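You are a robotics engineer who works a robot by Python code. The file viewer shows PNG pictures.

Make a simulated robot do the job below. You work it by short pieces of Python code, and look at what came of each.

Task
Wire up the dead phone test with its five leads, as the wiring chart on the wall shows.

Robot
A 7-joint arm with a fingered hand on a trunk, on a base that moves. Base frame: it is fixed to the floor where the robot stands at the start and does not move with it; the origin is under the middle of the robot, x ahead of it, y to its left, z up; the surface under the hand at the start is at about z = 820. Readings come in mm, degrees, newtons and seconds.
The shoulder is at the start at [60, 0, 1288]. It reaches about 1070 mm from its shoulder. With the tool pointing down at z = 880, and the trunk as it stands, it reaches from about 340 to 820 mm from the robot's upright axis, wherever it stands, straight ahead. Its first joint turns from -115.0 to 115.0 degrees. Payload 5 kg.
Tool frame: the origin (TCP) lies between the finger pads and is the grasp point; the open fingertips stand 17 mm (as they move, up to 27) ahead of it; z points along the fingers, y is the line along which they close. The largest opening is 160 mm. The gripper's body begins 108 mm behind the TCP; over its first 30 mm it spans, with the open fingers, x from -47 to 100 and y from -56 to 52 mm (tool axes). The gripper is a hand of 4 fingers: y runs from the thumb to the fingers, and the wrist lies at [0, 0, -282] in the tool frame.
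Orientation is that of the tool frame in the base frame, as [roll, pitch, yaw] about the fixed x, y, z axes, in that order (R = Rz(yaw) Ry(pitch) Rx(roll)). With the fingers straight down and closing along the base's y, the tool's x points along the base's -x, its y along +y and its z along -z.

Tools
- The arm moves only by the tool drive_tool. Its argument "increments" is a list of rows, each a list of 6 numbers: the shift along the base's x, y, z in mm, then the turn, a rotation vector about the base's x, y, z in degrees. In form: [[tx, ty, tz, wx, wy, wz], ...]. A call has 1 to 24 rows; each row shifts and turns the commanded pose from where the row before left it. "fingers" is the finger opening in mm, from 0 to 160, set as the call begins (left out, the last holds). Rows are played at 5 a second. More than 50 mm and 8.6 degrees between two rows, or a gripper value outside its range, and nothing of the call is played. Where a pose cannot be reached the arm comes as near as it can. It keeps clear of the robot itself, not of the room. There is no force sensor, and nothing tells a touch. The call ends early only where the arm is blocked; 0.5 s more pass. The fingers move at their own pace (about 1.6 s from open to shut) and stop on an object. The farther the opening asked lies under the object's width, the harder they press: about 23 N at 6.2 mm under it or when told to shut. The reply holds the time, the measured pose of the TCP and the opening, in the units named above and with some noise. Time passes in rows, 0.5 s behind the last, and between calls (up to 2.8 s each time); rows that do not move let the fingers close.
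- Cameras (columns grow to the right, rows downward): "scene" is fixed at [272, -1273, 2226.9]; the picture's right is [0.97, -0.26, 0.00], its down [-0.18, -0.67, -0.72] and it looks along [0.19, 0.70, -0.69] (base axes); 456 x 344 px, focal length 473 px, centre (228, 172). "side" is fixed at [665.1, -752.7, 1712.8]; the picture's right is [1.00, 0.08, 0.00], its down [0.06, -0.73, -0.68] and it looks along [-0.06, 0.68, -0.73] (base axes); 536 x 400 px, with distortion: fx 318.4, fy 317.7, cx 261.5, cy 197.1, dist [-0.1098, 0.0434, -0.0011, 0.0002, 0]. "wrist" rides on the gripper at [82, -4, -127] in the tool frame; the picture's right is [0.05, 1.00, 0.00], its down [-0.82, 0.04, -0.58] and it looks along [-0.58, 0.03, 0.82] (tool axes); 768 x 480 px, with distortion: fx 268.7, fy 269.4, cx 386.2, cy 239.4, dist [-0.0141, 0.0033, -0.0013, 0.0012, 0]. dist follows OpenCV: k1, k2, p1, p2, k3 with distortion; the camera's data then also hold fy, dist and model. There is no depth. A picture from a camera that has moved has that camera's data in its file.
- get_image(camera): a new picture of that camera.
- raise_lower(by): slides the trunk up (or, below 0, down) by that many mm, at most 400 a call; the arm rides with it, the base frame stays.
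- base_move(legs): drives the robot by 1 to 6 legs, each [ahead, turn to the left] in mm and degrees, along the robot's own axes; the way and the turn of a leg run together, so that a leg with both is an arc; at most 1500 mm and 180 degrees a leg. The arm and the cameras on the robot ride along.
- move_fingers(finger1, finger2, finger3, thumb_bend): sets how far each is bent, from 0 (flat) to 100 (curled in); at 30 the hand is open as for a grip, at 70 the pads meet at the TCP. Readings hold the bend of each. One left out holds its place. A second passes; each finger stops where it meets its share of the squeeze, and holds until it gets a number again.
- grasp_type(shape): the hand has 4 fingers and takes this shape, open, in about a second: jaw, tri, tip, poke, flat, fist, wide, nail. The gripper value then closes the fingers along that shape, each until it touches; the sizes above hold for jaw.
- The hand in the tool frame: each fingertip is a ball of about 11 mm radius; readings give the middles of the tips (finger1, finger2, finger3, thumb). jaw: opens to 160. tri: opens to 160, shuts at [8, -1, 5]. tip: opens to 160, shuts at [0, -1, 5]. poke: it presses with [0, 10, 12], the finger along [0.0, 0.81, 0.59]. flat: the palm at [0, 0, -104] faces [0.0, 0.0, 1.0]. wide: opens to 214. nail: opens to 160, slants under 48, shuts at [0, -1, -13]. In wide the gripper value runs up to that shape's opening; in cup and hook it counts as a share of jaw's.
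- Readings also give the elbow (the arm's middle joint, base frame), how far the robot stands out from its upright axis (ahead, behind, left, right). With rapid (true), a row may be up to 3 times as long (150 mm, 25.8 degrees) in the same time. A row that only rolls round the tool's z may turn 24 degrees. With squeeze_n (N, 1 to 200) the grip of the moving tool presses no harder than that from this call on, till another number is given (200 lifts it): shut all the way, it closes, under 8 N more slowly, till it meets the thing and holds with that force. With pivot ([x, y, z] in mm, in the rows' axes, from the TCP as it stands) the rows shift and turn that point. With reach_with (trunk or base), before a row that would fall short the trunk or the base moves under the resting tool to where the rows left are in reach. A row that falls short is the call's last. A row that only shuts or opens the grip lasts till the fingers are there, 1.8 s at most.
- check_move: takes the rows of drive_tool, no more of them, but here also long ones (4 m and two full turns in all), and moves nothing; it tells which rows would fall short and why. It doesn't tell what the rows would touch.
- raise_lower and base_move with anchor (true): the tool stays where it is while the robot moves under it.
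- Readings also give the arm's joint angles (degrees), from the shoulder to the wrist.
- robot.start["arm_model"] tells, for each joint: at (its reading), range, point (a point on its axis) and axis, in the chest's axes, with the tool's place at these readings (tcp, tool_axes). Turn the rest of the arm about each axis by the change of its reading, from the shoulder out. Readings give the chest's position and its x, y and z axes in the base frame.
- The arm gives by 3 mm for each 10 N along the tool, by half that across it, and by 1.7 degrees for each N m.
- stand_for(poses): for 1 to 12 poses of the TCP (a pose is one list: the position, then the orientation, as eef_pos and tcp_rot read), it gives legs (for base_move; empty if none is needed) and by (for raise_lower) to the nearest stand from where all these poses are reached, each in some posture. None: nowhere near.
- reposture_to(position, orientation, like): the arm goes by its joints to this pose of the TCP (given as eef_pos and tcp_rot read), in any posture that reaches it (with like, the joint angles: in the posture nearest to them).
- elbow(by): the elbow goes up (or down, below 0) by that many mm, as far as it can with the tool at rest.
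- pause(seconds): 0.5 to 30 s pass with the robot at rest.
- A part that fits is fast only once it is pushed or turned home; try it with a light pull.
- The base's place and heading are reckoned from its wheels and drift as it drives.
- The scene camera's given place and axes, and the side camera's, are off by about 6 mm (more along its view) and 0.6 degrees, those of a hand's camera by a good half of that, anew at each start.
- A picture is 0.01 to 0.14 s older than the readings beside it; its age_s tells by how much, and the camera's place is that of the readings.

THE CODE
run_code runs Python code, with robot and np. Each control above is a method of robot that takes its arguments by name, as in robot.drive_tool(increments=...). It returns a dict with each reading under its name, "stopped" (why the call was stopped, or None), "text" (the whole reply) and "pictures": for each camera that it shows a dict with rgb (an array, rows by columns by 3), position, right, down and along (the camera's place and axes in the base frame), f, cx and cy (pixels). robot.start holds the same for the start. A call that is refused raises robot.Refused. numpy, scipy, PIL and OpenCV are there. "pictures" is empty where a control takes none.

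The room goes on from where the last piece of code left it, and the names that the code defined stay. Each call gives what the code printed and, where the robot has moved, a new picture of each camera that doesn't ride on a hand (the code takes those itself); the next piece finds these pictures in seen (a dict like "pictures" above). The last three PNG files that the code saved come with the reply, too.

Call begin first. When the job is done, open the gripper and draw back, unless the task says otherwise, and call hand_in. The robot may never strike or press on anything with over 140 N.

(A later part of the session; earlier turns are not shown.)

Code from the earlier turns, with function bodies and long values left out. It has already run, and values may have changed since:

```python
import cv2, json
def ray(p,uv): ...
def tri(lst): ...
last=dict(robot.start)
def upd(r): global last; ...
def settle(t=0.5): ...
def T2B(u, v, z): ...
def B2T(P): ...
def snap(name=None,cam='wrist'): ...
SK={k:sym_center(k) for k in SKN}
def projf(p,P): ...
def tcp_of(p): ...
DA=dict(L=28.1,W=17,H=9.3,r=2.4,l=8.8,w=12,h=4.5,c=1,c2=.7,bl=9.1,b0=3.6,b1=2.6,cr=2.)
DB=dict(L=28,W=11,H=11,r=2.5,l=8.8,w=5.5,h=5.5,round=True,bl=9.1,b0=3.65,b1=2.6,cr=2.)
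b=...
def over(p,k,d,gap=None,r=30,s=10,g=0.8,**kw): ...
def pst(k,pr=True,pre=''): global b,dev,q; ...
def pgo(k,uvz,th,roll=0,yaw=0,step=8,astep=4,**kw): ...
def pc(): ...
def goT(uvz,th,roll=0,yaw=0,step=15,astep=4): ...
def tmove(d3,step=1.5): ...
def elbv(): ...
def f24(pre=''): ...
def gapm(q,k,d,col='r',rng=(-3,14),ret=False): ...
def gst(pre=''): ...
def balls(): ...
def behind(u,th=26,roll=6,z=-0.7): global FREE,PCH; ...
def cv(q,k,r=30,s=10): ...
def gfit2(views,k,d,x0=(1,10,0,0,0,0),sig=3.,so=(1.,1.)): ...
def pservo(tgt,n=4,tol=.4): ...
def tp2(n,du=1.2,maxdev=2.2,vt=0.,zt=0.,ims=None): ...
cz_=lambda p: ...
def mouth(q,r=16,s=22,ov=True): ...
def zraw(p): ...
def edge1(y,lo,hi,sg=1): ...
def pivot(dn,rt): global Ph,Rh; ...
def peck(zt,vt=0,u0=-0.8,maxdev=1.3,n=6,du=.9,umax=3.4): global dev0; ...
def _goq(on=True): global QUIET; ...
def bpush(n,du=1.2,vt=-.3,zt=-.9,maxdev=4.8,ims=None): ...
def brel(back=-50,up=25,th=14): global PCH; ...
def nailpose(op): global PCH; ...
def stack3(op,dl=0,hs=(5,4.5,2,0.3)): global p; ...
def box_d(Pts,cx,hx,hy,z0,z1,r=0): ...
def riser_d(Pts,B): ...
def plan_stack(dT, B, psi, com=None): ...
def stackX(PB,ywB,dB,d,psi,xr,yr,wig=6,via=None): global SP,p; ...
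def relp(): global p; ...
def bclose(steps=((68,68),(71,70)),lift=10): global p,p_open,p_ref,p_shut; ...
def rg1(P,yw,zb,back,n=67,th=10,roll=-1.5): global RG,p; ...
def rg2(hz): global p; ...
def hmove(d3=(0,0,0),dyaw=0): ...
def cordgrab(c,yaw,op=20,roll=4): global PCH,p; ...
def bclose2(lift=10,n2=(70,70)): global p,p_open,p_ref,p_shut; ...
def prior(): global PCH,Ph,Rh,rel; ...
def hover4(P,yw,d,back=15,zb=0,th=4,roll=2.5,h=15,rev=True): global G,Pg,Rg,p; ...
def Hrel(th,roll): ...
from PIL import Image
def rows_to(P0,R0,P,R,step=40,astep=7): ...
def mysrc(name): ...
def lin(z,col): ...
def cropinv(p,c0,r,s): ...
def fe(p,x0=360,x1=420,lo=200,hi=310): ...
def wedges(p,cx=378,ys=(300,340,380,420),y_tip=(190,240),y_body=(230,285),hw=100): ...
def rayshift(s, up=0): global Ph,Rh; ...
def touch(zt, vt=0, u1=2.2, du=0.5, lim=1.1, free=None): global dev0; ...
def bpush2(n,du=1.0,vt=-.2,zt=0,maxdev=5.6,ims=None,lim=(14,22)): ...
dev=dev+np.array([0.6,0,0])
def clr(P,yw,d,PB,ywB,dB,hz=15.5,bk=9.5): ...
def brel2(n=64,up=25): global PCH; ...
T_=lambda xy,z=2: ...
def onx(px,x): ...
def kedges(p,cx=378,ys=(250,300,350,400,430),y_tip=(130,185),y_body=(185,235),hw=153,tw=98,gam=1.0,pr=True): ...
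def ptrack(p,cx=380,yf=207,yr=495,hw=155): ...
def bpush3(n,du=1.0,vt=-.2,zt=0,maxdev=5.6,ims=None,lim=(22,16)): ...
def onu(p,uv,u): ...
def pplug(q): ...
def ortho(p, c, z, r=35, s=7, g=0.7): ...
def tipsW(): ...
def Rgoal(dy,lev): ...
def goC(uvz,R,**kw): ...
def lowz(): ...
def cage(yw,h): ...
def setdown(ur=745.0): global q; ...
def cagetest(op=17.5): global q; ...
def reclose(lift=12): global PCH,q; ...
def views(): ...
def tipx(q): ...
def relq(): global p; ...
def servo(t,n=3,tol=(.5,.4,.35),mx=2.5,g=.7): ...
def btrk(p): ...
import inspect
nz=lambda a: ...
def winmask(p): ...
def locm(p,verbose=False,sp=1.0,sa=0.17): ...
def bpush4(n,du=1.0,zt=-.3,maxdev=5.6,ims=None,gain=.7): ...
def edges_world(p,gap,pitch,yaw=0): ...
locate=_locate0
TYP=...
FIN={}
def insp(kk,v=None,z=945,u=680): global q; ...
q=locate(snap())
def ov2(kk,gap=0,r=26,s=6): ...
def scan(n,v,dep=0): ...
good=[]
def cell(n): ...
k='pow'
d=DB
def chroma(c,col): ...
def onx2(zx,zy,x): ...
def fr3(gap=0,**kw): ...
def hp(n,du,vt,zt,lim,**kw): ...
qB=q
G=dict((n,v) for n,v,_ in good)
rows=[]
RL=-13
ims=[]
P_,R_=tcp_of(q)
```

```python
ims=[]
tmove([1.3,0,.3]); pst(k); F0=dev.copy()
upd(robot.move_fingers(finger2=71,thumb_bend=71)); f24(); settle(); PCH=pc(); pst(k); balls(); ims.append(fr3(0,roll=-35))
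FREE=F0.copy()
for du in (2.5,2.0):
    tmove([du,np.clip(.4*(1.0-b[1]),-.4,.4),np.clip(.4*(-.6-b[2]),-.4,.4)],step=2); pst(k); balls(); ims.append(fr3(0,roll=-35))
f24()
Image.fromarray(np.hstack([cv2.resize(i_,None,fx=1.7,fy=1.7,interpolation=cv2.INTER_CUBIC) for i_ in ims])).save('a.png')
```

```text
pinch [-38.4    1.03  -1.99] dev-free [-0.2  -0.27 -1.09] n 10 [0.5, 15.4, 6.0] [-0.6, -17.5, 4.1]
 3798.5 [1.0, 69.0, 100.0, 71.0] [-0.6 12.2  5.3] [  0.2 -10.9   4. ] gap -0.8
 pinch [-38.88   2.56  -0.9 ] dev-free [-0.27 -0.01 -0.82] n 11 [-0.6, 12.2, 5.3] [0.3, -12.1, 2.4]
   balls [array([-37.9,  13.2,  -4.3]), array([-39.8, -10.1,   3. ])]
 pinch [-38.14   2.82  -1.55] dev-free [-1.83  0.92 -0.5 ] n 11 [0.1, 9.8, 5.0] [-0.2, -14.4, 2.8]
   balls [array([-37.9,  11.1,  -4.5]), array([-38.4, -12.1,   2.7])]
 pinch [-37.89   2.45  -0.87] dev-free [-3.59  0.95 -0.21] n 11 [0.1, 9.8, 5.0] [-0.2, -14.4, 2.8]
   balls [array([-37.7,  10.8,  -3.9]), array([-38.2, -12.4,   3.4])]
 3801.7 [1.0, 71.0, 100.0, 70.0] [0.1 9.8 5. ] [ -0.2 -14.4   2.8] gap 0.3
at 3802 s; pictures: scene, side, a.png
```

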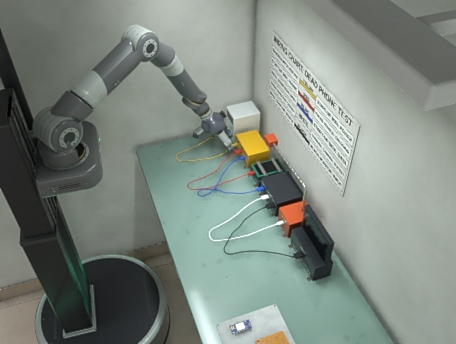

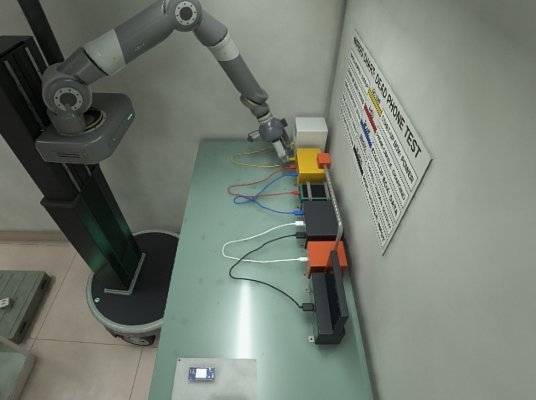

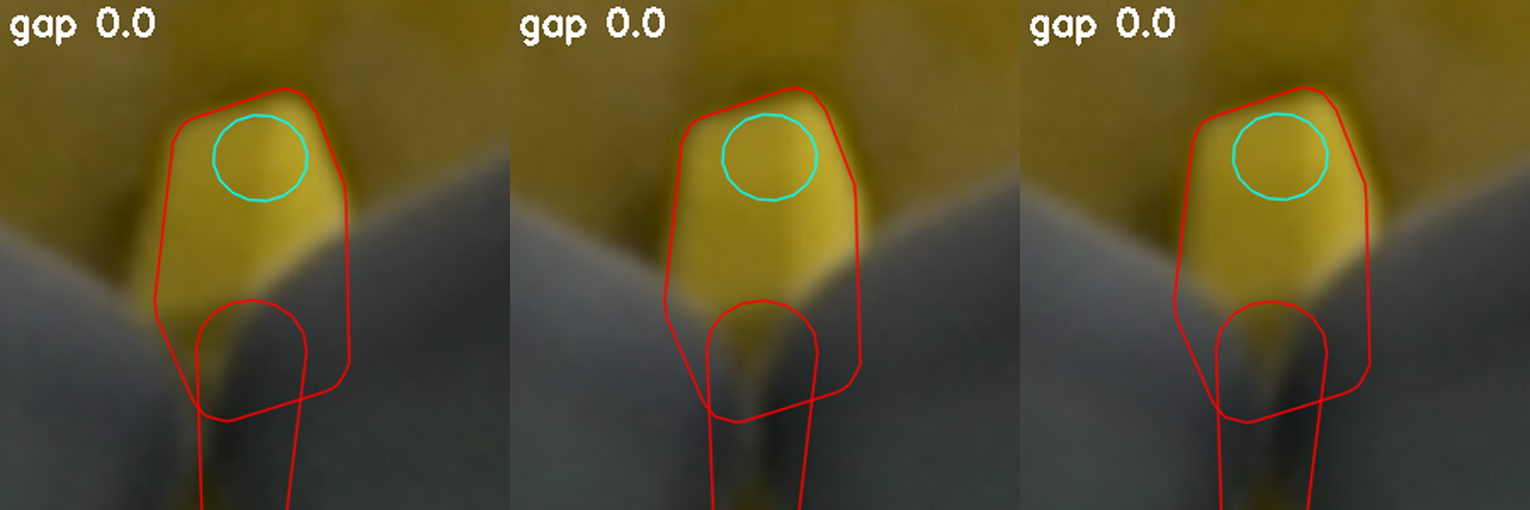

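```python
ims=[]
tmove([3.5,.4,-.3],step=2); pst(k); balls(); ims.append(fr3(0,roll=-35)); f24()
Image.fromarray(np.hstack([cv2.resize(i_,None,fx=1.7,fy=1.7,interpolation=cv2.INTER_CUBIC) for i_ in ims+[fr3(None)]])).save('a.png')
```

```text
pinch [-35.91   2.07   0.55] dev-free [-5.11  0.17  1.51] n 12 [-0.8, 13.1, 6.8] [0.1, -10.5, 3.1]
   balls [array([-34.1,  13.4,  -4.3]), array([-36.4,  -9.1,   3.6])]
 3803.0 [1.0, 69.0, 100.0, 75.0] [-0.8 13.1  6.8] [  0.1 -10.5   3.1] gap -0.1
at 3803 s; pictures: scene, side, a.png
```

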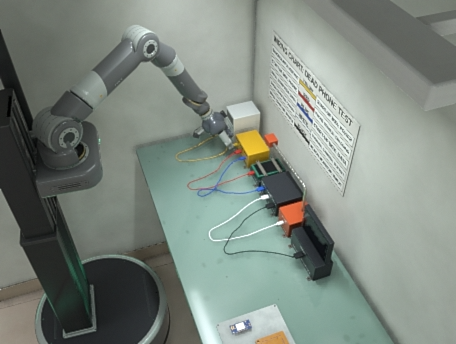

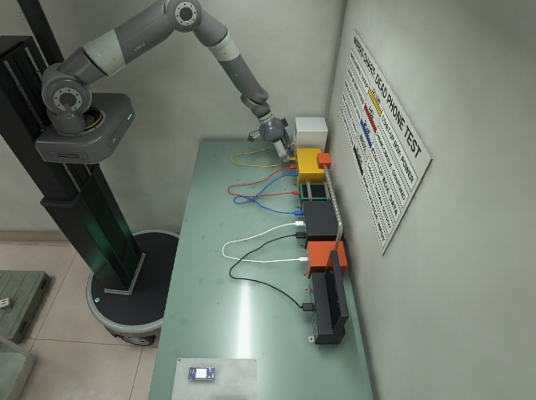

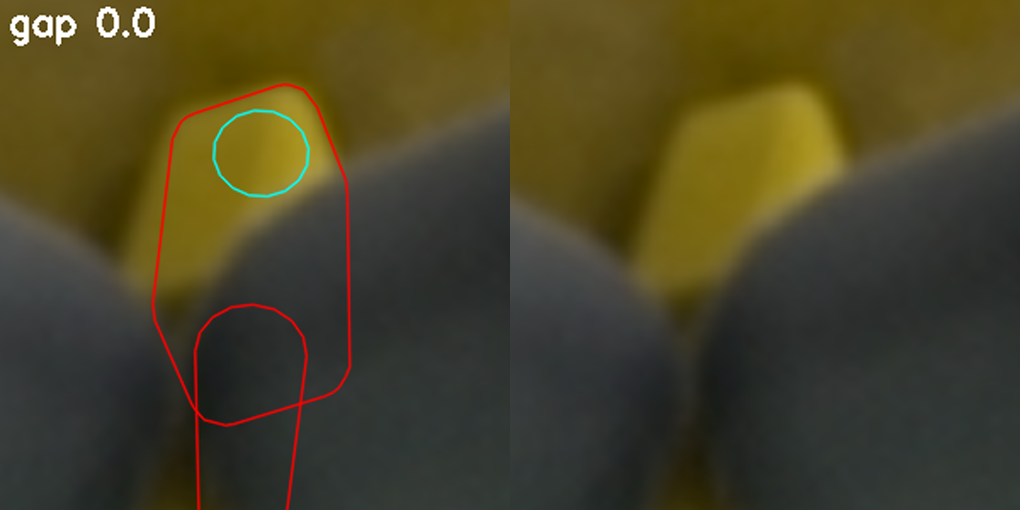

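```python
ims=[]
tmove([1.5,-1.0,-.3],step=2); pst(k); balls(); ims.append(fr3(0,roll=-35)); f24()
Image.fromarray(np.hstack([cv2.resize(i_,None,fx=1.7,fy=1.7,interpolation=cv2.INTER_CUBIC) for i_ in ims+[fr3(None)]])).save('a.png')
```

```text
pinch [-35.83   1.54  -0.07] dev-free [-6.53  0.64  1.19] n 12 [-0.1, 14.4, 7.4] [0.0, -9.5, 2.1]
   balls [array([-34.4,  13.9,  -6. ]), array([-36.6,  -8.5,   3.6])]
 3804.1 [1.0, 68.0, 100.0, 75.0] [-0.1 14.4  7.4] [ 0.  -9.5  2.1] gap 0.5
at 3804 s; pictures: scene, side, a.png
```

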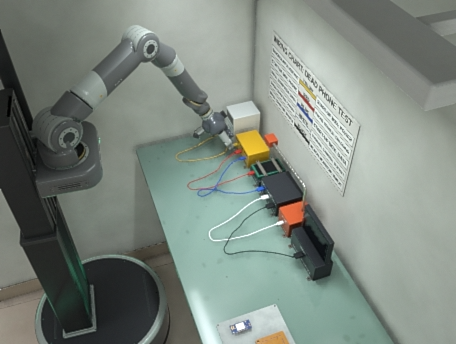

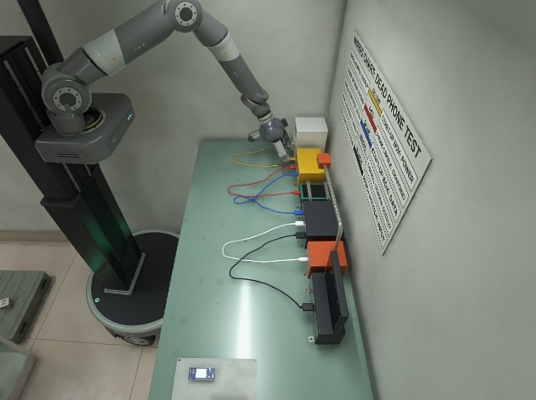

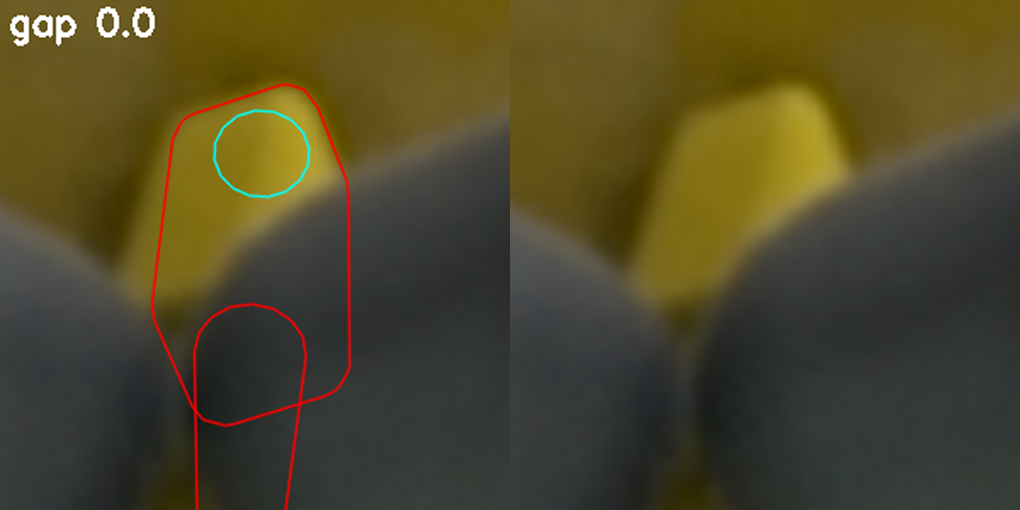

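```python
ims=[]
tmove([0,-1.7,0],step=1); pst(k); balls(); ims.append(fr3(0,roll=-35)); f24()
tmove([(dev-FREE)[0]+1.2,0,0],step=2); pst(k); ims.append(fr3(0,roll=-35))
upd(robot.move_fingers(finger2=65,thumb_bend=65)); f24()
PCH=np.array([0,0,5.]); pst(k); ims.append(fr3(0,roll=-35))
Image.fromarray(np.hstack([cv2.resize(i_,None,fx=1.7,fy=1.7,interpolation=cv2.INTER_CUBIC) for i_ in ims])).save('c.png')
pgo(k,[-41,1,24],28,roll=RL,step=6); settle(); pst(k); qA=q
goT((690,SK[k][1],935),0,0,0,step=10); settle(); pst(k); qB2=q
Image.fromarray(np.vstack([np.hstack([over(p_,k,d,0,r=26,s=7,roll=-35),over(p_,k,d,1,r=26,s=7,roll=-35),over(p_,k,d,None,r=26,s=7),over(po,k,d,None,r=26,s=7)]) for p_,po in ((qA,qA),(qB2,qB))])).save('a.png')
```

```text
pinch [-35.81   1.12   0.17] dev-free [-6.51  1.92  1.43] n 12 [-0.1, 14.4, 7.4] [0.1, -8.5, 3.1]
   balls [array([-34.4,  13.5,  -5.8]), array([-36.3,  -8.1,   2.7])]
 3805.1 [1.0, 68.0, 100.0, 75.0] [-0.1 14.4  7.4] [ 0.1 -8.5  3.1] gap -0.7
 pinch [-36.59  -0.22   0.44] dev-free [-1.97  0.58  1.7 ] n 11 [-0.8, 14.7, 7.3] [-0.5, -8.1, 2.7]
 3807.3 [1.0, 65.0, 100.0, 64.0] [ 0.4 20.4  6.7] [ -0.7 -23.2   4.6] gap 19.7
 pinch [-33.71  -1.56  -1.46] dev-free [0.5  0.51 0.63] n 10 [0.4, 20.4, 6.7] [-0.7, -23.2, 4.6]
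 pinch [-40.85   1.04  24.88] dev-free [0.15 0.04 0.88] n 15 [0.4, 20.4, 6.7] [-0.7, -23.2, 4.6]
go err [6.86 2.32 2.5 ] [0.76 0.47 0.5 ]
 pinch [-48.99   2.18  70.97] dev-free [0.07 1.8  1.27] n 7 [0.4, 20.4, 6.7] [-0.7, -23.2, 4.6]
at 3812 s; pictures: scene, side, c.png, a.png
```

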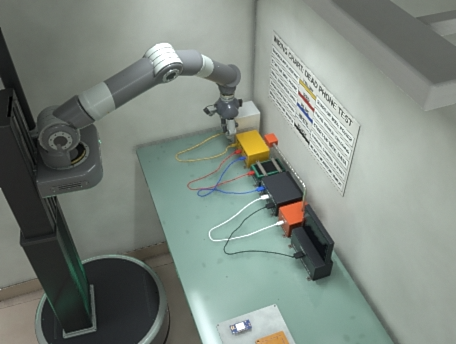

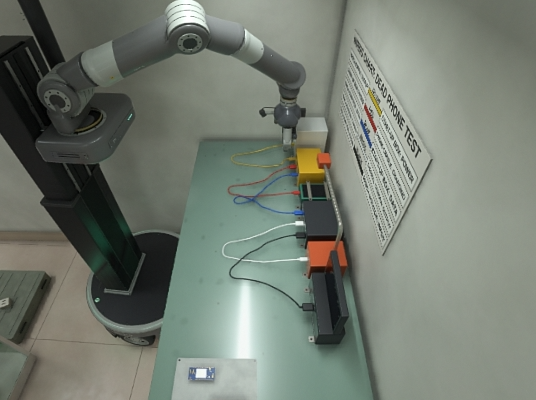

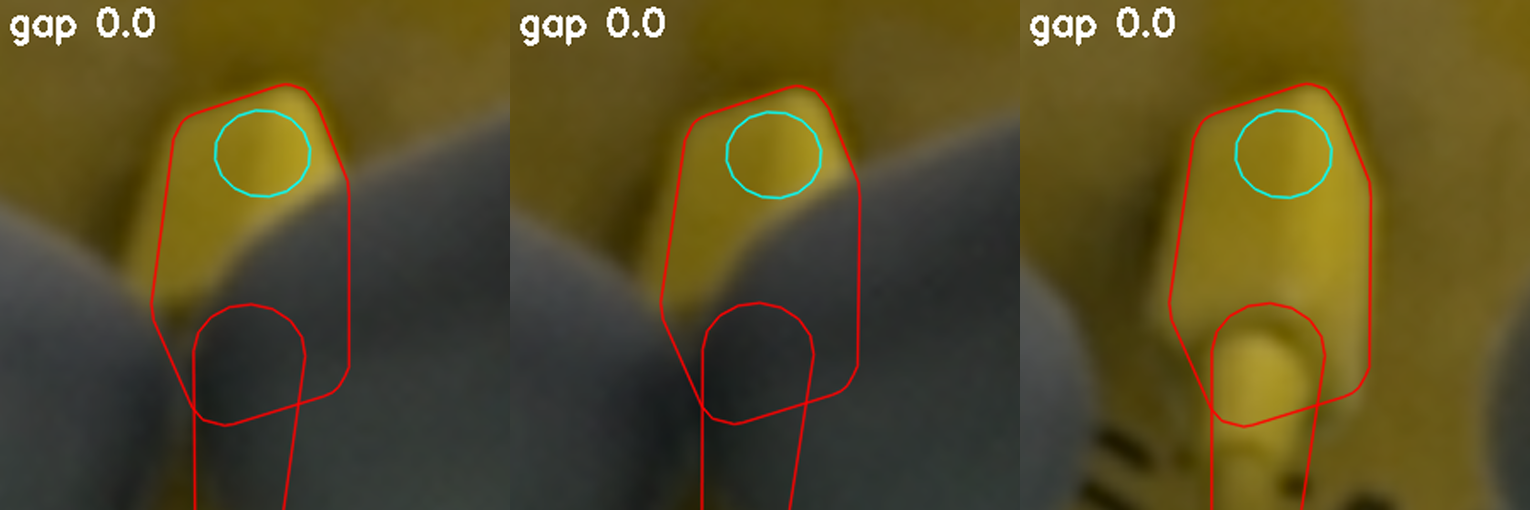

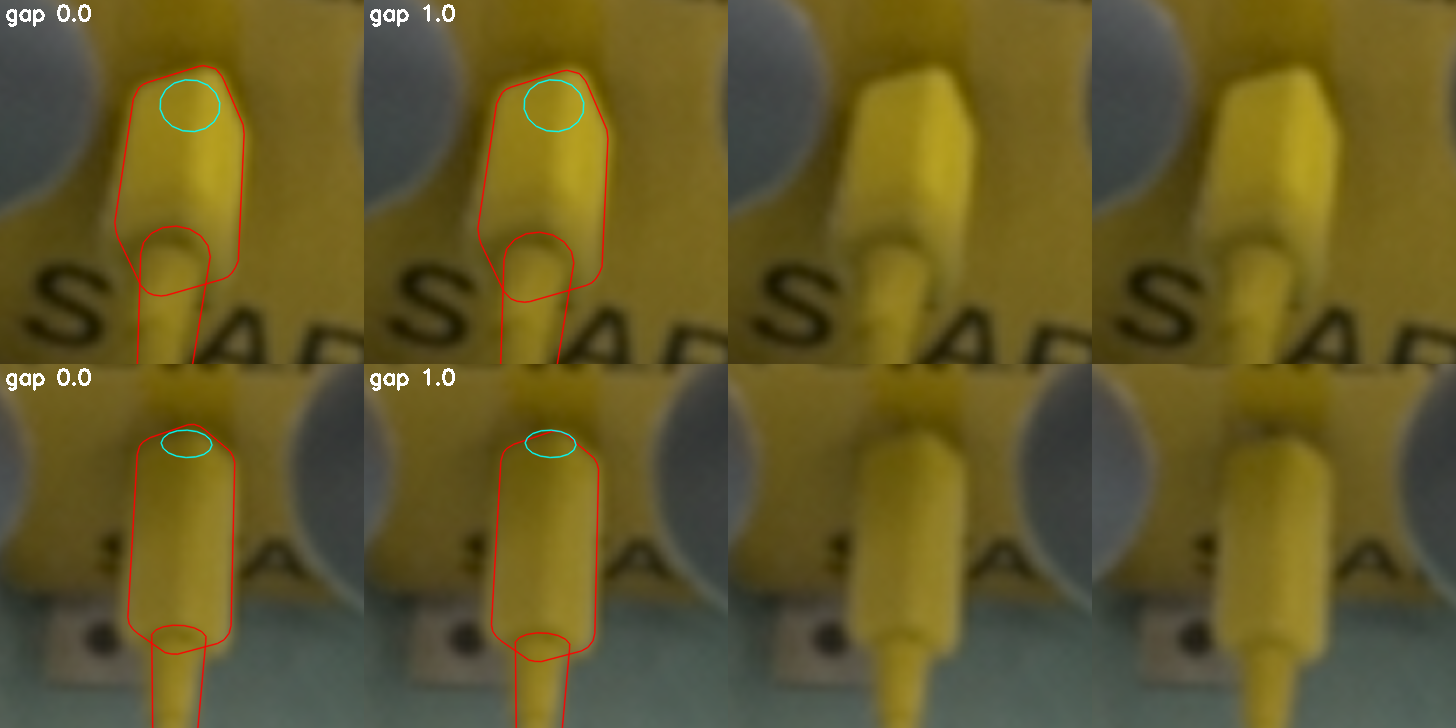

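```python
k='pho'; d=DA; COL='r'; RL=4
upd(robot.move_fingers(finger2=66,thumb_bend=66)); f24()
goT((690,SK[k][1],925),26,RL,0,step=10); settle(); pst(k); FREE=dev.copy()
pgo(k,[-41.5,1,20],26,roll=RL,step=8); settle(); gst(); FREE=dev.copy(); ims=[fr3(2.2)]
pgo(k,[-41.5,1.2,7],26,roll=RL,step=6); settle(); gst(); FREE=dev.copy()
pgo(k,[-41.5,1.2,-0.8],26,roll=RL,step=4); settle(); gst(); balls(); ims.append(fr3(2.2))
upd(robot.move_fingers(finger2=68,thumb_bend=68)); gst(); balls(); ims.append(fr3(None))
Image.fromarray(np.hstack([cv2.resize(i_,None,fx=1.7,fy=1.7,interpolation=cv2.INTER_CUBIC) for i_ in ims])).save('a.png')
Image.fromarray(q['rgb'][::-1,::-1][130:330,230:560]).resize((1320,800),Image.BICUBIC).save('c.png')
```

```text
3812.5 [1.0, 66.0, 100.0, 66.0] [ 0.3 18.8  6.1] [ -0.4 -21.4   3.8] gap 16.3
go err [6.62 1.31 1.42] [0.55 0.67 1.03]
 pinch [-49.08   1.01  60.33] dev-free [-0.01  0.63  0.61] n 18 [0.3, 18.8, 6.1] [-0.4, -21.4, 3.8]
go err [7.17 2.06 0.75] [0.36 0.75 0.94]
 gap 1.93 pinch [-40.5   1.5  20.4] dev [1.  0.5 0.4] y 18.8 -21.4 z 6.1 3.8
go err [6.38 1.48 1.32] [0.36 0.75 0.94]
 gap 2.24 pinch [-42.8   2.1   7.1] dev [-1.3  0.9  0.1] y 18.8 -21.4 z 6.1 3.8
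 gap 2.34 pinch [-41.7   0.3  -0.2] dev [-0.2 -0.9  0.6] y 18.8 -21.4 z 6.1 3.8
   balls [array([-41.8,  19.1,   0.1]), array([-41.5, -21.1,  -0.5])]
 gap 2.32 pinch [-41.7   0.2  -0.1] dev [-0.2 -1.   0.7] y 15.2 -17.3 z 6.2 3.6
   balls [array([-41.5,  15.5,  -0.1]), array([-41.5, -17.2,   0.1])]
at 3821 s; pictures: scene, side, a.png, c.png
```

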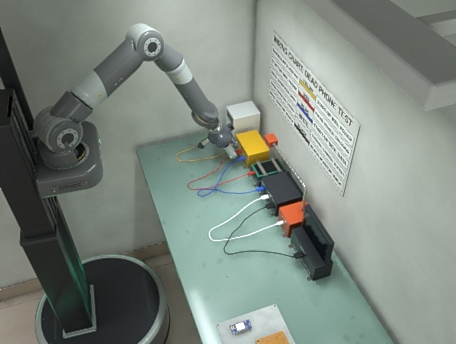

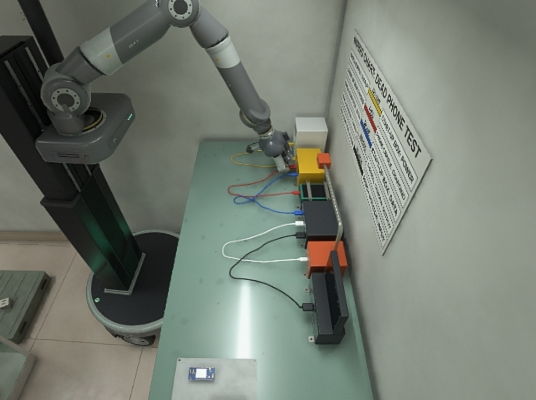

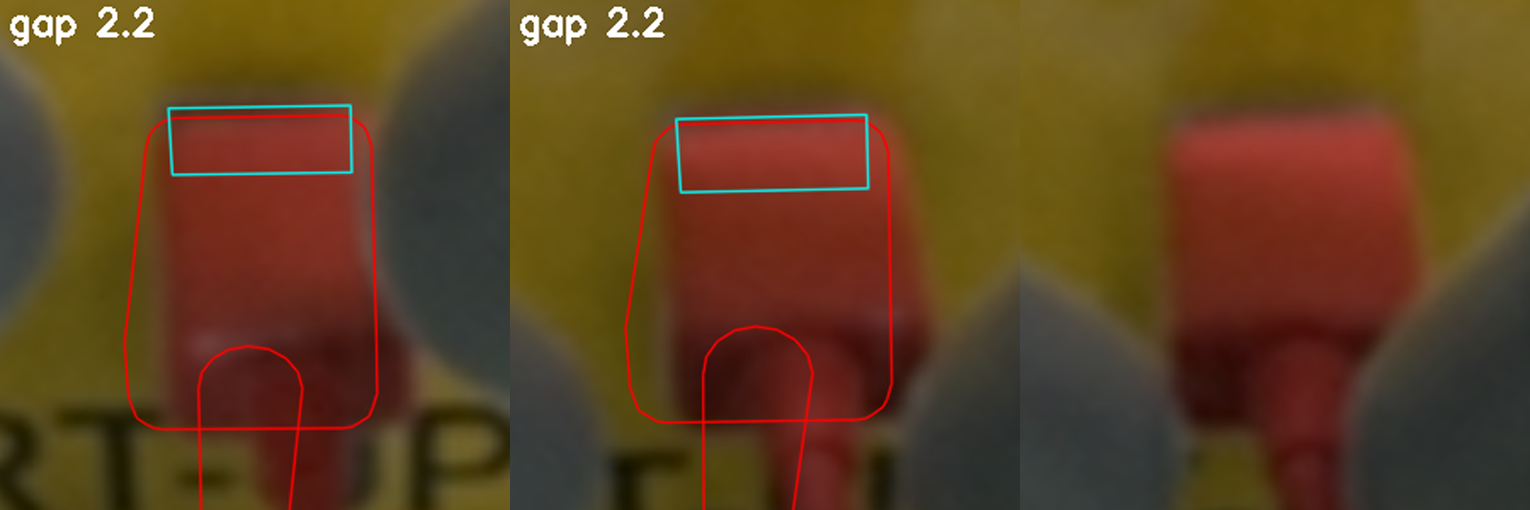

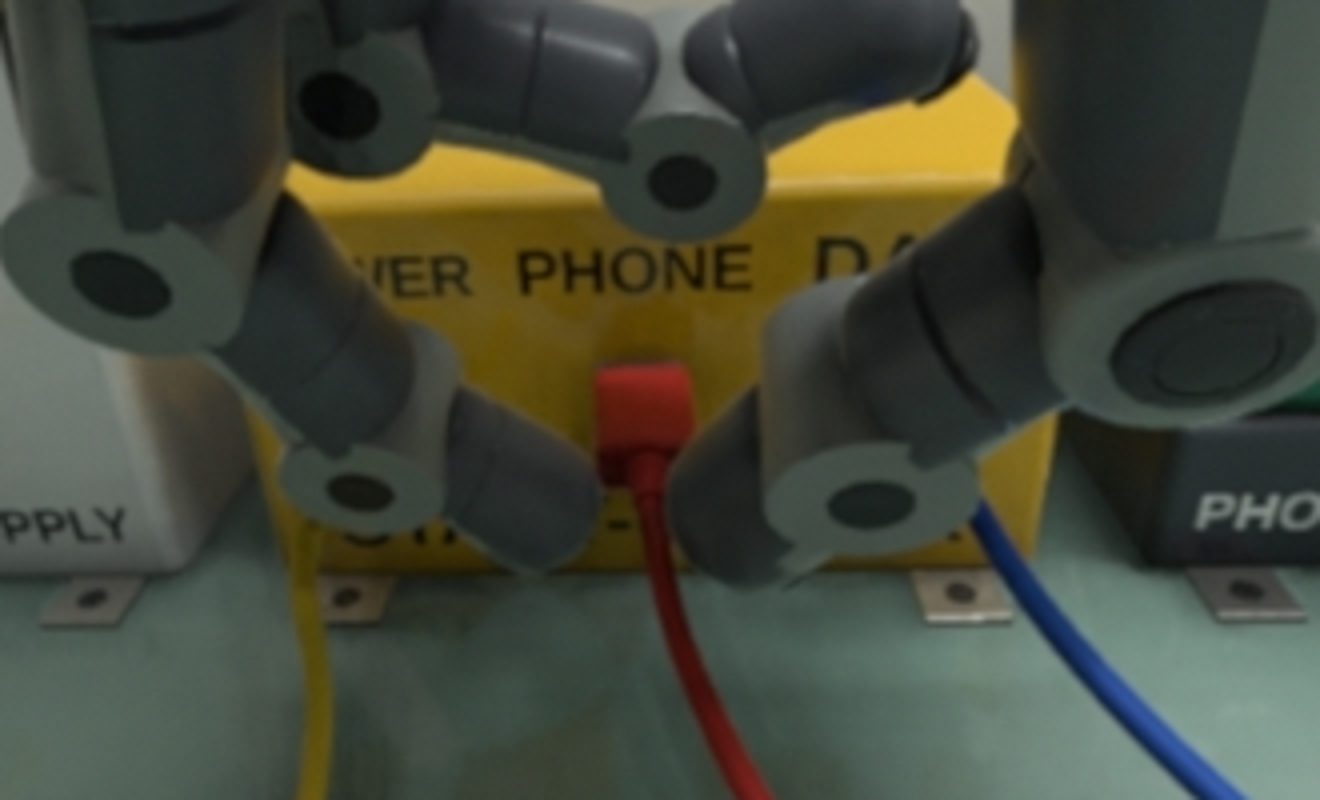

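```python
ims=[]
tmove([0,0.3,-.5]); gst(); F0=dev.copy()
upd(robot.move_fingers(finger2=69,thumb_bend=69)); gst()
upd(robot.move_fingers(finger2=71,thumb_bend=70)); PCH=pc(); gst(); balls(); ims.append(fr3(0))
FREE=F0.copy()
for du in (2.0,2.0):
    tmove([du,np.clip(.5*(.8-b[1]),-.5,.5),np.clip(.4*(-.5-b[2]),-.4,.4)],step=2); gst(); balls(); ims.append(fr3(0))
f24()
Image.fromarray(np.hstack([cv2.resize(i_,None,fx=1.7,fy=1.7,interpolation=cv2.INTER_CUBIC) for i_ in ims])).save('a.png')
```

```text
gap 2.63 pinch [-41.7   0.3  -1.3] dev [-0.2 -1.2  0. ] y 15.2 -17.3 z 6.2 3.6
 gap 2.58 pinch [-41.7   0.3  -1.3] dev [-0.2 -1.2 -0. ] y 13.1 -14.3 z 5.8 4.4
 gap 2.49 pinch [-41.7   0.8  -1.5] dev [-0.3 -1.2  0. ] y 11.4 -12.4 z 5.8 4.8
   balls [array([-41.6,  11.7,  -1.1]), array([-41.8, -12.1,  -2.1])]
 gap 2.21 pinch [-40.8   1.4  -1.3] dev [-1.2  0.6 -0.1] y 10.3 -13.3 z 5.9 4.2
   balls [array([-40.3,  11.2,  -0.9]), array([-41.2, -12.4,  -1.4])]
 gap 2.71 pinch [-40.3   0.1  -1.2] dev [-2.7 -0.4 -0.4] y 10.3 -13.3 z 5.9 4.2
   balls [array([-39.8,  10. ,  -0.9]), array([-40.7, -13.7,  -1.4])]
 3826.0 [1.0, 70.0, 100.0, 70.0] [-0.4 10.3  5.9] [  0.2 -13.3   4.2] gap -0.3
at 3826 s; pictures: scene, side, a.png
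```

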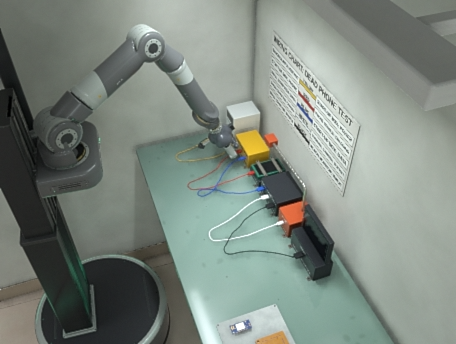

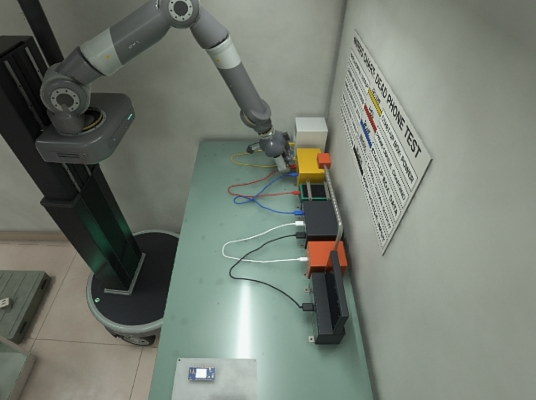

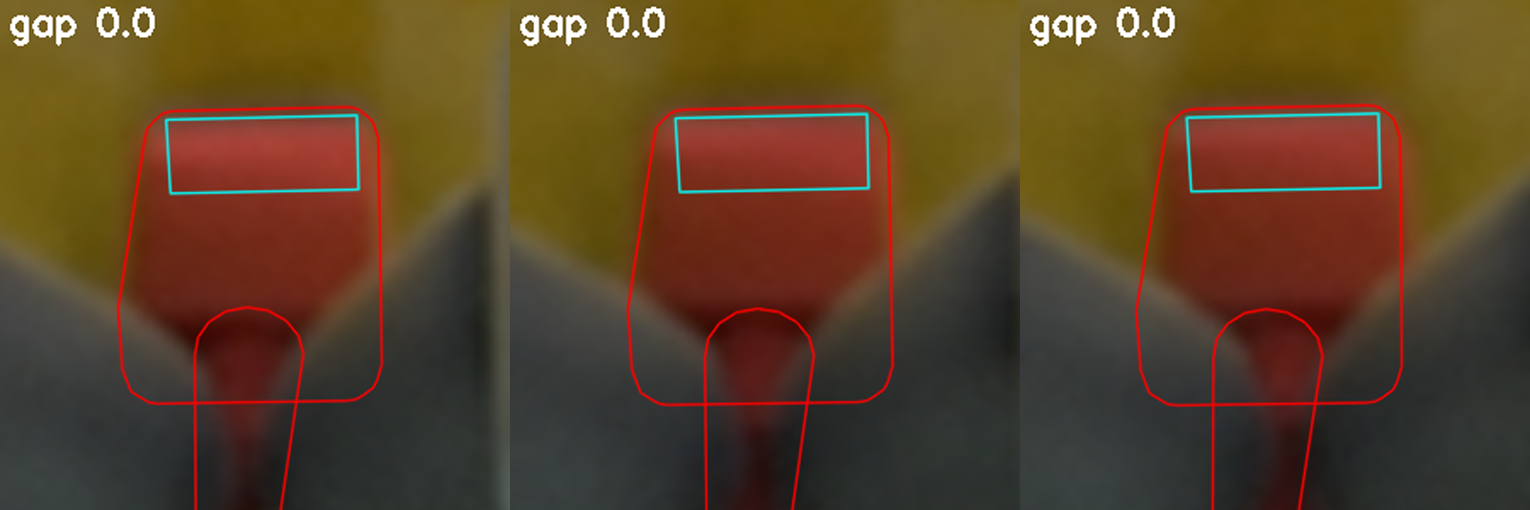

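```python
ims=[]
for i,du in enumerate((3.0,2.2,1.5,1.0)):
    f=np.array(last['fingertips']); P_,R_=tcp_of(q); mid=np.array(B2T(P_+R_@((f[1]+f[3])/2)))-SK[k]
    tmove([du,np.clip(-.6*mid[1],-1,1),np.clip(.5*(-.5-mid[2]),-.5,.5)],step=2); gst(); balls(); ims.append(fr3(0))
    if (dev-FREE)[0]<-6.3 or b[0]>-36: break
f24()
Image.fromarray(np.hstack([cv2.resize(i_,None,fx=1.3,fy=1.3,interpolation=cv2.INTER_CUBIC) for i_ in ims])).save('a.png')
```

```text
gap -0.82 pinch [-38.5   1.   -0.7] dev [-4.  -0.5 -0.2] y 10.5 -13.3 z 5.4 4.2
   balls [array([-38.2,  11. ,   0.2]), array([-38.9, -12.8,  -0.8])]
 gap 0.35 pinch [-36.8   0.7  -1. ] dev [-4.4 -1.4 -0.4] y 11.2 -13.5 z 4.5 4.3
   balls [array([-37. ,  11.3,   0.6]), array([-36.8, -13.4,  -1.1])]
 gap 0.54 pinch [-36.6   2.4  -0.7] dev [-5.7 -0.3 -0. ] y 9.4 -14.5 z 6.8 3.6
   balls [array([-36.4,  11.4,  -1.6]), array([-37. , -12.7,  -0.3])]
 gap 0.46 pinch [-36.3   1.9  -1.5] dev [-6.5 -1.2 -1. ] y 9.4 -13.7 z 6.8 3.1
   balls [array([-36.2,  10.9,  -2.3]), array([-37.1, -12.4,  -0.7])]
 3830.6 [1.0, 70.0, 100.0, 69.0] [0.4 9.4 6.8] [  0.1 -13.7   3.1] gap -0.6
at 3831 s; pictures: scene, side, a.png
```

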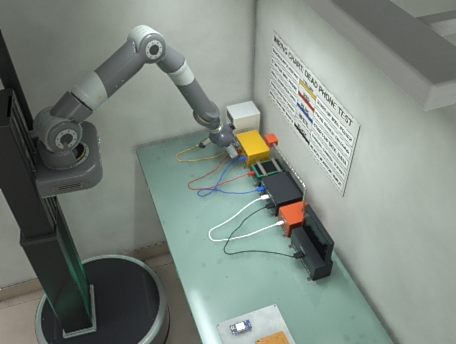

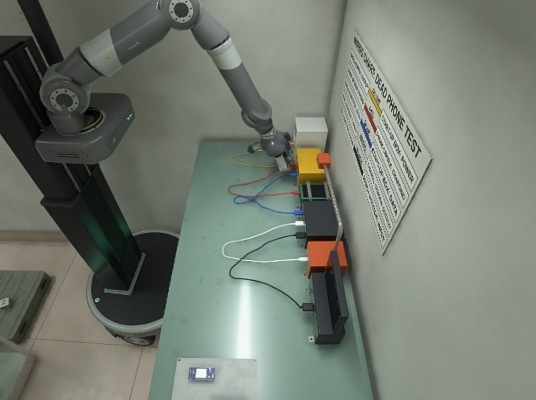

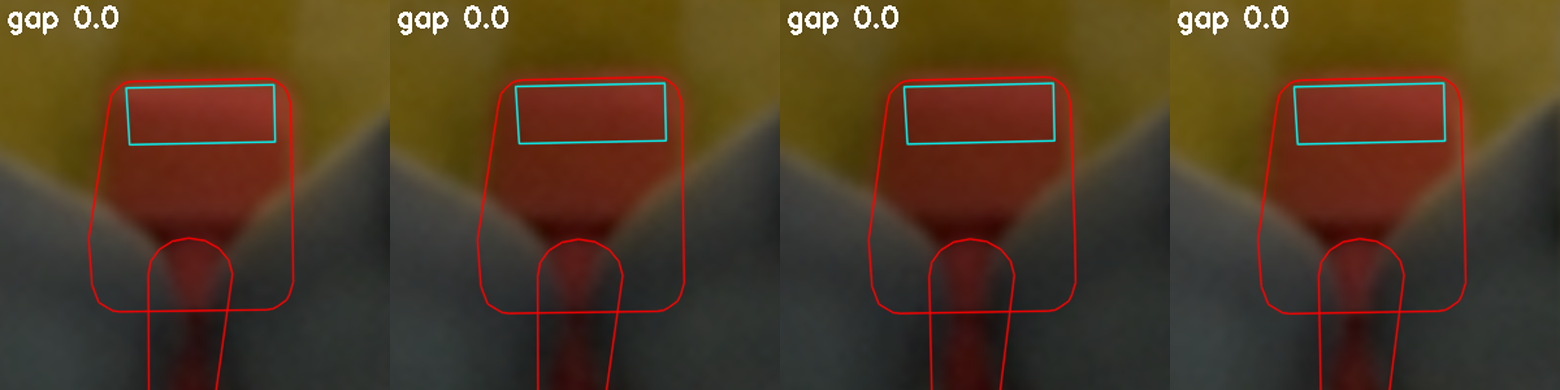

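```python
tmove([(dev-FREE)[0]+1.0,0,0],step=2); gst()
upd(robot.move_fingers(finger2=66,thumb_bend=66)); f24(); PCH=np.array([0,0,5.]); gst()
pgo(k,[-42,1,24],26,roll=RL,step=6); settle(); gst()
goT((680,SK[k][1],945),0,0,0,step=10); settle()
upd(robot.grasp_type(shape='jaw')); settle(); q=locate(snap()); FIN2={'pho':q}
print([(kk,gapm(q,kk,TYP[kk][0],TYP[kk][1])) for kk in ('pho','bdat')])
def ov3(p,kk,gap=0,r=26,s=7):
    dd,c=TYP[kk]; kw=dict(roll=-35) if kk=='pow' else {}
    return np.vstack([over(p,kk,dd,gap,r=r,s=s,g=.8,**kw),over(p,kk,dd,None,r=r,s=s,g=.8)])
Image.fromarray(np.hstack([ov3(q,kk) for kk in ('pow','pho','bdat')])).save('a.png')
print(last["joints allow a turn about the tool's z of"])
```

```text
gap -0.37 pinch [-37.    2.   -0.6] dev [-1.7 -1.1 -0.1] y 9.4 -13.7 z 6.8 3.1
 3833.2 [1.0, 66.0, 100.0, 66.0] [ 0.3 19.3  6. ] [  0.  -20.9   3.4] gap 16.3
 gap 0.66 pinch [-34.4   1.9   0. ] dev [ 1.  -0.7  0.3] y 19.3 -20.9 z 6.0 3.4
go err [6.53 0.78 3.09] [0.48 0.36 0.79]
 gap 0.05 pinch [-41.    0.9  24.1] dev [ 1.  -0.1  0.1] y 19.3 -20.9 z 6.0 3.4
[('pho', -0.09), ('bdat', -0.16)]
Traceback (most recent call last):
  File "code603", line 11, in <module>
    print(last["joints allow a turn about the tool's z of"])
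          ~~~~^^^^^^^^^^^^^^^^^^^^^^^^^^^^^^^^^^^^^^^^^^^^^
KeyError: "joints allow a turn about the tool's z of"
at 3839 s; pictures: scene, side, a.png
```

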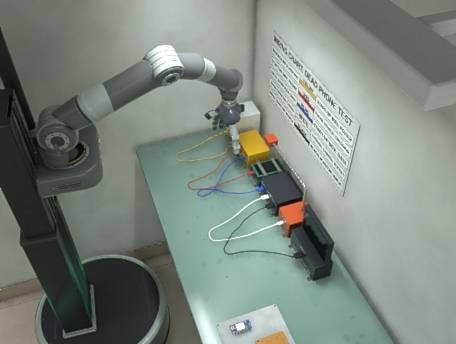

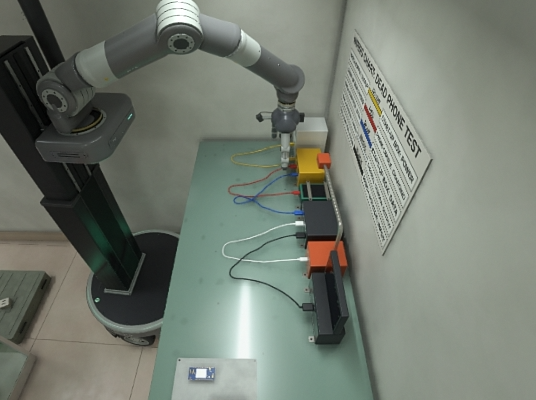

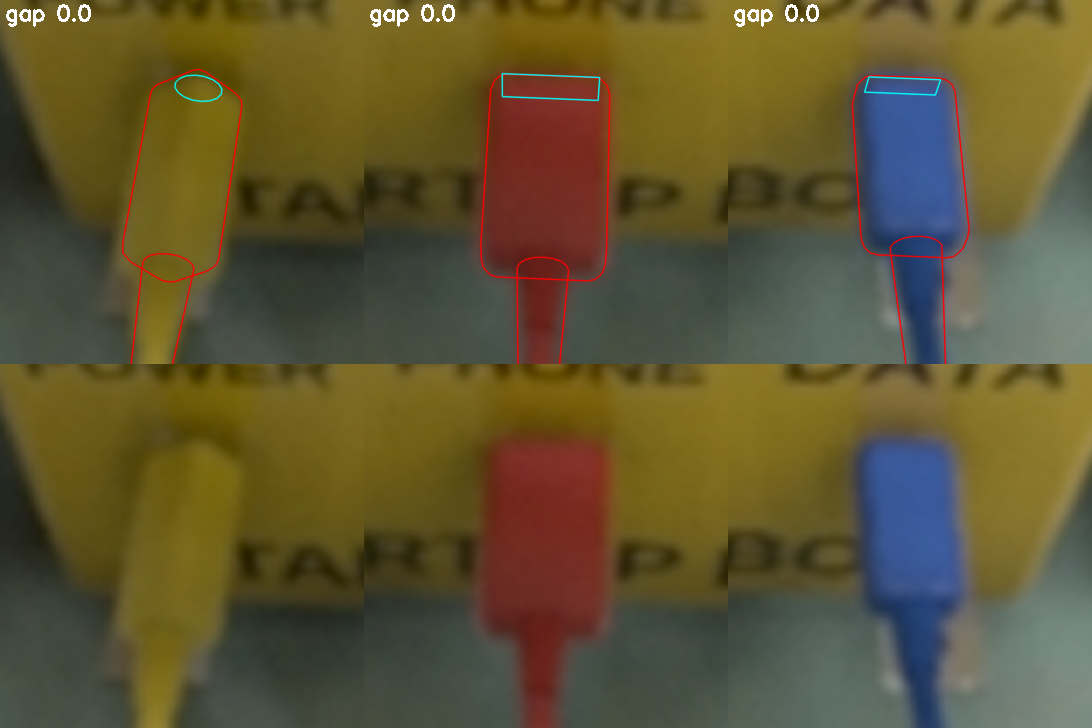

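```python
rows=[]
for p_ in (qA,qB2,FIN2['pho'],FIN['sup']):
    t=[]
    for kk,kw in (('sup',{}),('pow',dict(roll=-35))):
        t+= [over(p_,kk,DB,0,r=33,s=6,g=.7,**kw),over(p_,kk,DB,None,r=33,s=6,g=.7)]
    rows.append(np.hstack(t))
Image.fromarray(np.vstack(rows)).save('a.png')
print(last.keys()); print(last.get('joints'))
for j in robot.start['arm_model']['joints'] if 'joints' in robot.start['arm_model'] else []: print(j)
```

```text
dict_keys(['stopped', 'text', 't', 'eef_pos', 'tcp_rot', 'width', 'shape', 'bend', 'fingertips', 'joint angles', 'elbow', 'trunk travel left (down, up)', 'robot x, y, heading', 'stands out', 'chest position', 'chest axes', 'pictures'])
None
at 3839 s; pictures: a.png
```

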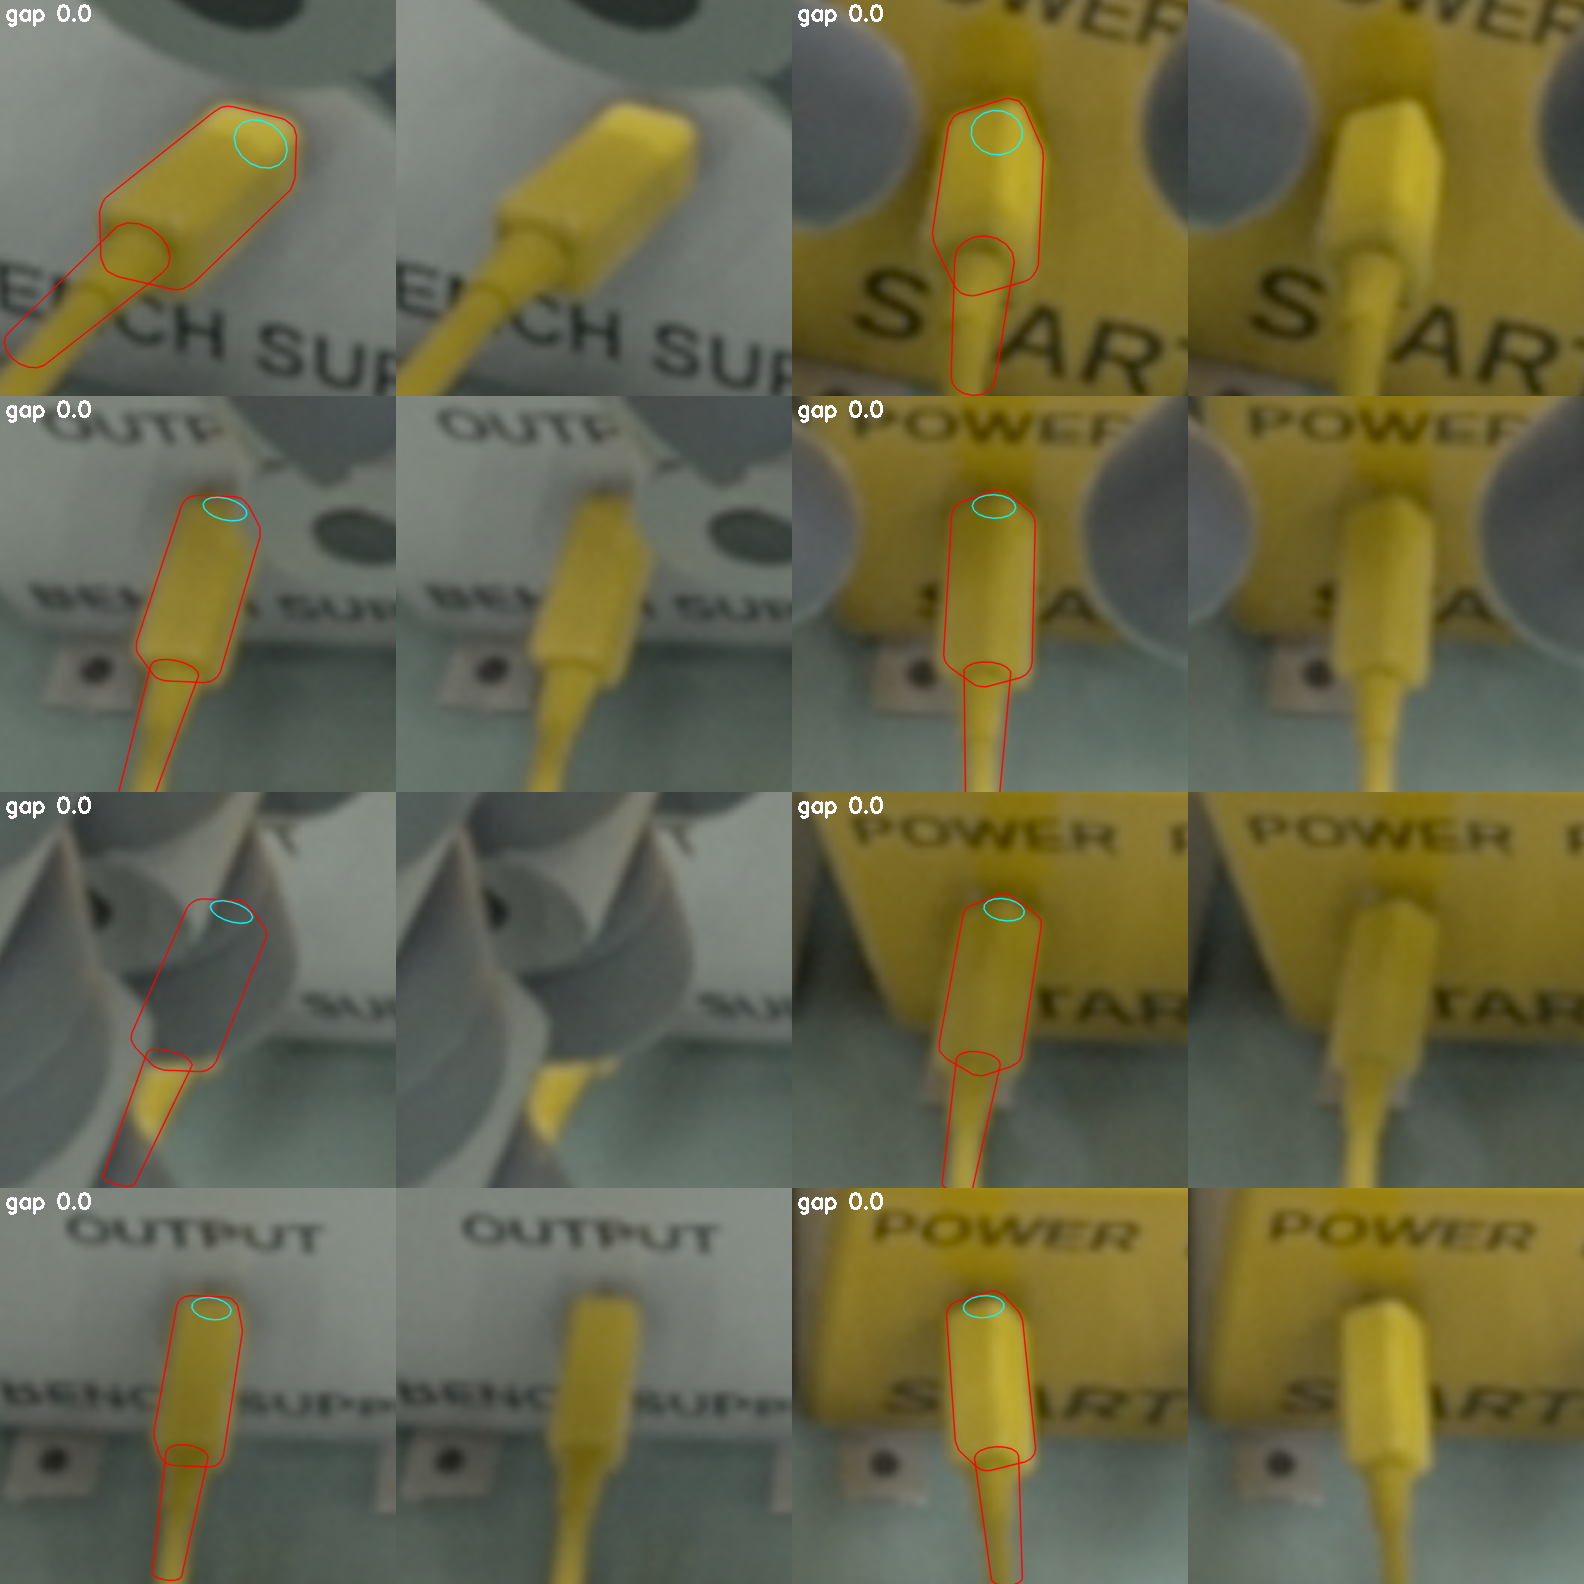

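```python
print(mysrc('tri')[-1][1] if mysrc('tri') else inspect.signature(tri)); print(mysrc('rbox')[-1][1] if mysrc('rbox') else '')
def orange(p,box=None):
    im=p['rgb'].astype(float); m=(im[...,0]>1.7*im[...,1])&(im[...,0]>90)&(im[...,1]>1.25*im[...,2])
    if box is not None:
        mm=np.zeros_like(m); mm[box[1]:box[3],box[0]:box[2]]=1; m&=mm
    ys,xs=np.nonzero(m); return xs.mean(),ys.mean(),len(xs),(xs.min(),xs.max(),ys.min(),ys.max())
o1=orange(seen['side'],(310,145,340,175)); o2=orange(seen['scene'],(260,128,285,150)); o3=orange(qA,(0,330,200,480)); print(o1,o2,o3)
rs=[ray(seen['side'],o1[:2]),ray(seen['scene'],o2[:2]),ray(qA,o3[:2])]
A=sum(np.eye(3)-np.outer(r,r)/(r@r) for o,r in rs); B=sum((np.eye(3)-np.outer(r,r)/(r@r))@o for o,r in rs)
print('head',np.round(B2T(np.linalg.solve(A,B))))
print(last['joint angles'],str(robot.start['arm_model'])[:1500])
```

```text
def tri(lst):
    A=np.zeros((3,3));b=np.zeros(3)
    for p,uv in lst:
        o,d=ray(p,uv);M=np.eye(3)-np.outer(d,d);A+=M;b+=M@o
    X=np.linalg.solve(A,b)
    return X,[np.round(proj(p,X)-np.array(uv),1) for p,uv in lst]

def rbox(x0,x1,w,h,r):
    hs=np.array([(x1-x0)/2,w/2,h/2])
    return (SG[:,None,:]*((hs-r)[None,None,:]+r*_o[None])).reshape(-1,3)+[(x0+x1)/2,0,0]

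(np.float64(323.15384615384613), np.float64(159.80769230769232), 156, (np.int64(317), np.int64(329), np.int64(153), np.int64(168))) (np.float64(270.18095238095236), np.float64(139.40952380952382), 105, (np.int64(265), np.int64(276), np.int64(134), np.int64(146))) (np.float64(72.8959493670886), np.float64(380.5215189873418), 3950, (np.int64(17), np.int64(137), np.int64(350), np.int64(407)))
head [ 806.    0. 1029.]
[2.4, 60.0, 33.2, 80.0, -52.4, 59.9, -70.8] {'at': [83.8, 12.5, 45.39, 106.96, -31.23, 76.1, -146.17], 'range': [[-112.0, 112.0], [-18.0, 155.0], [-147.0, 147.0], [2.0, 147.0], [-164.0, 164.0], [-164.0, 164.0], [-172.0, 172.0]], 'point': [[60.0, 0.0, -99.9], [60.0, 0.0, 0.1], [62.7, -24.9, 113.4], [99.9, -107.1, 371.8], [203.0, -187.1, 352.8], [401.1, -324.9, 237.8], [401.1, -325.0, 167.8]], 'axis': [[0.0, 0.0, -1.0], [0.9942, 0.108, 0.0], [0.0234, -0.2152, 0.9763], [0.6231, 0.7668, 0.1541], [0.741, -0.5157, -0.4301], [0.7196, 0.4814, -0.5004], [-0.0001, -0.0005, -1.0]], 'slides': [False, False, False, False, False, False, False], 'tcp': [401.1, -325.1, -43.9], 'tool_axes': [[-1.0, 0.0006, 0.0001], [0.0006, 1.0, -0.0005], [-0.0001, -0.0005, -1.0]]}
at 3839 s; pictures: none, as the robot has not moved
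```

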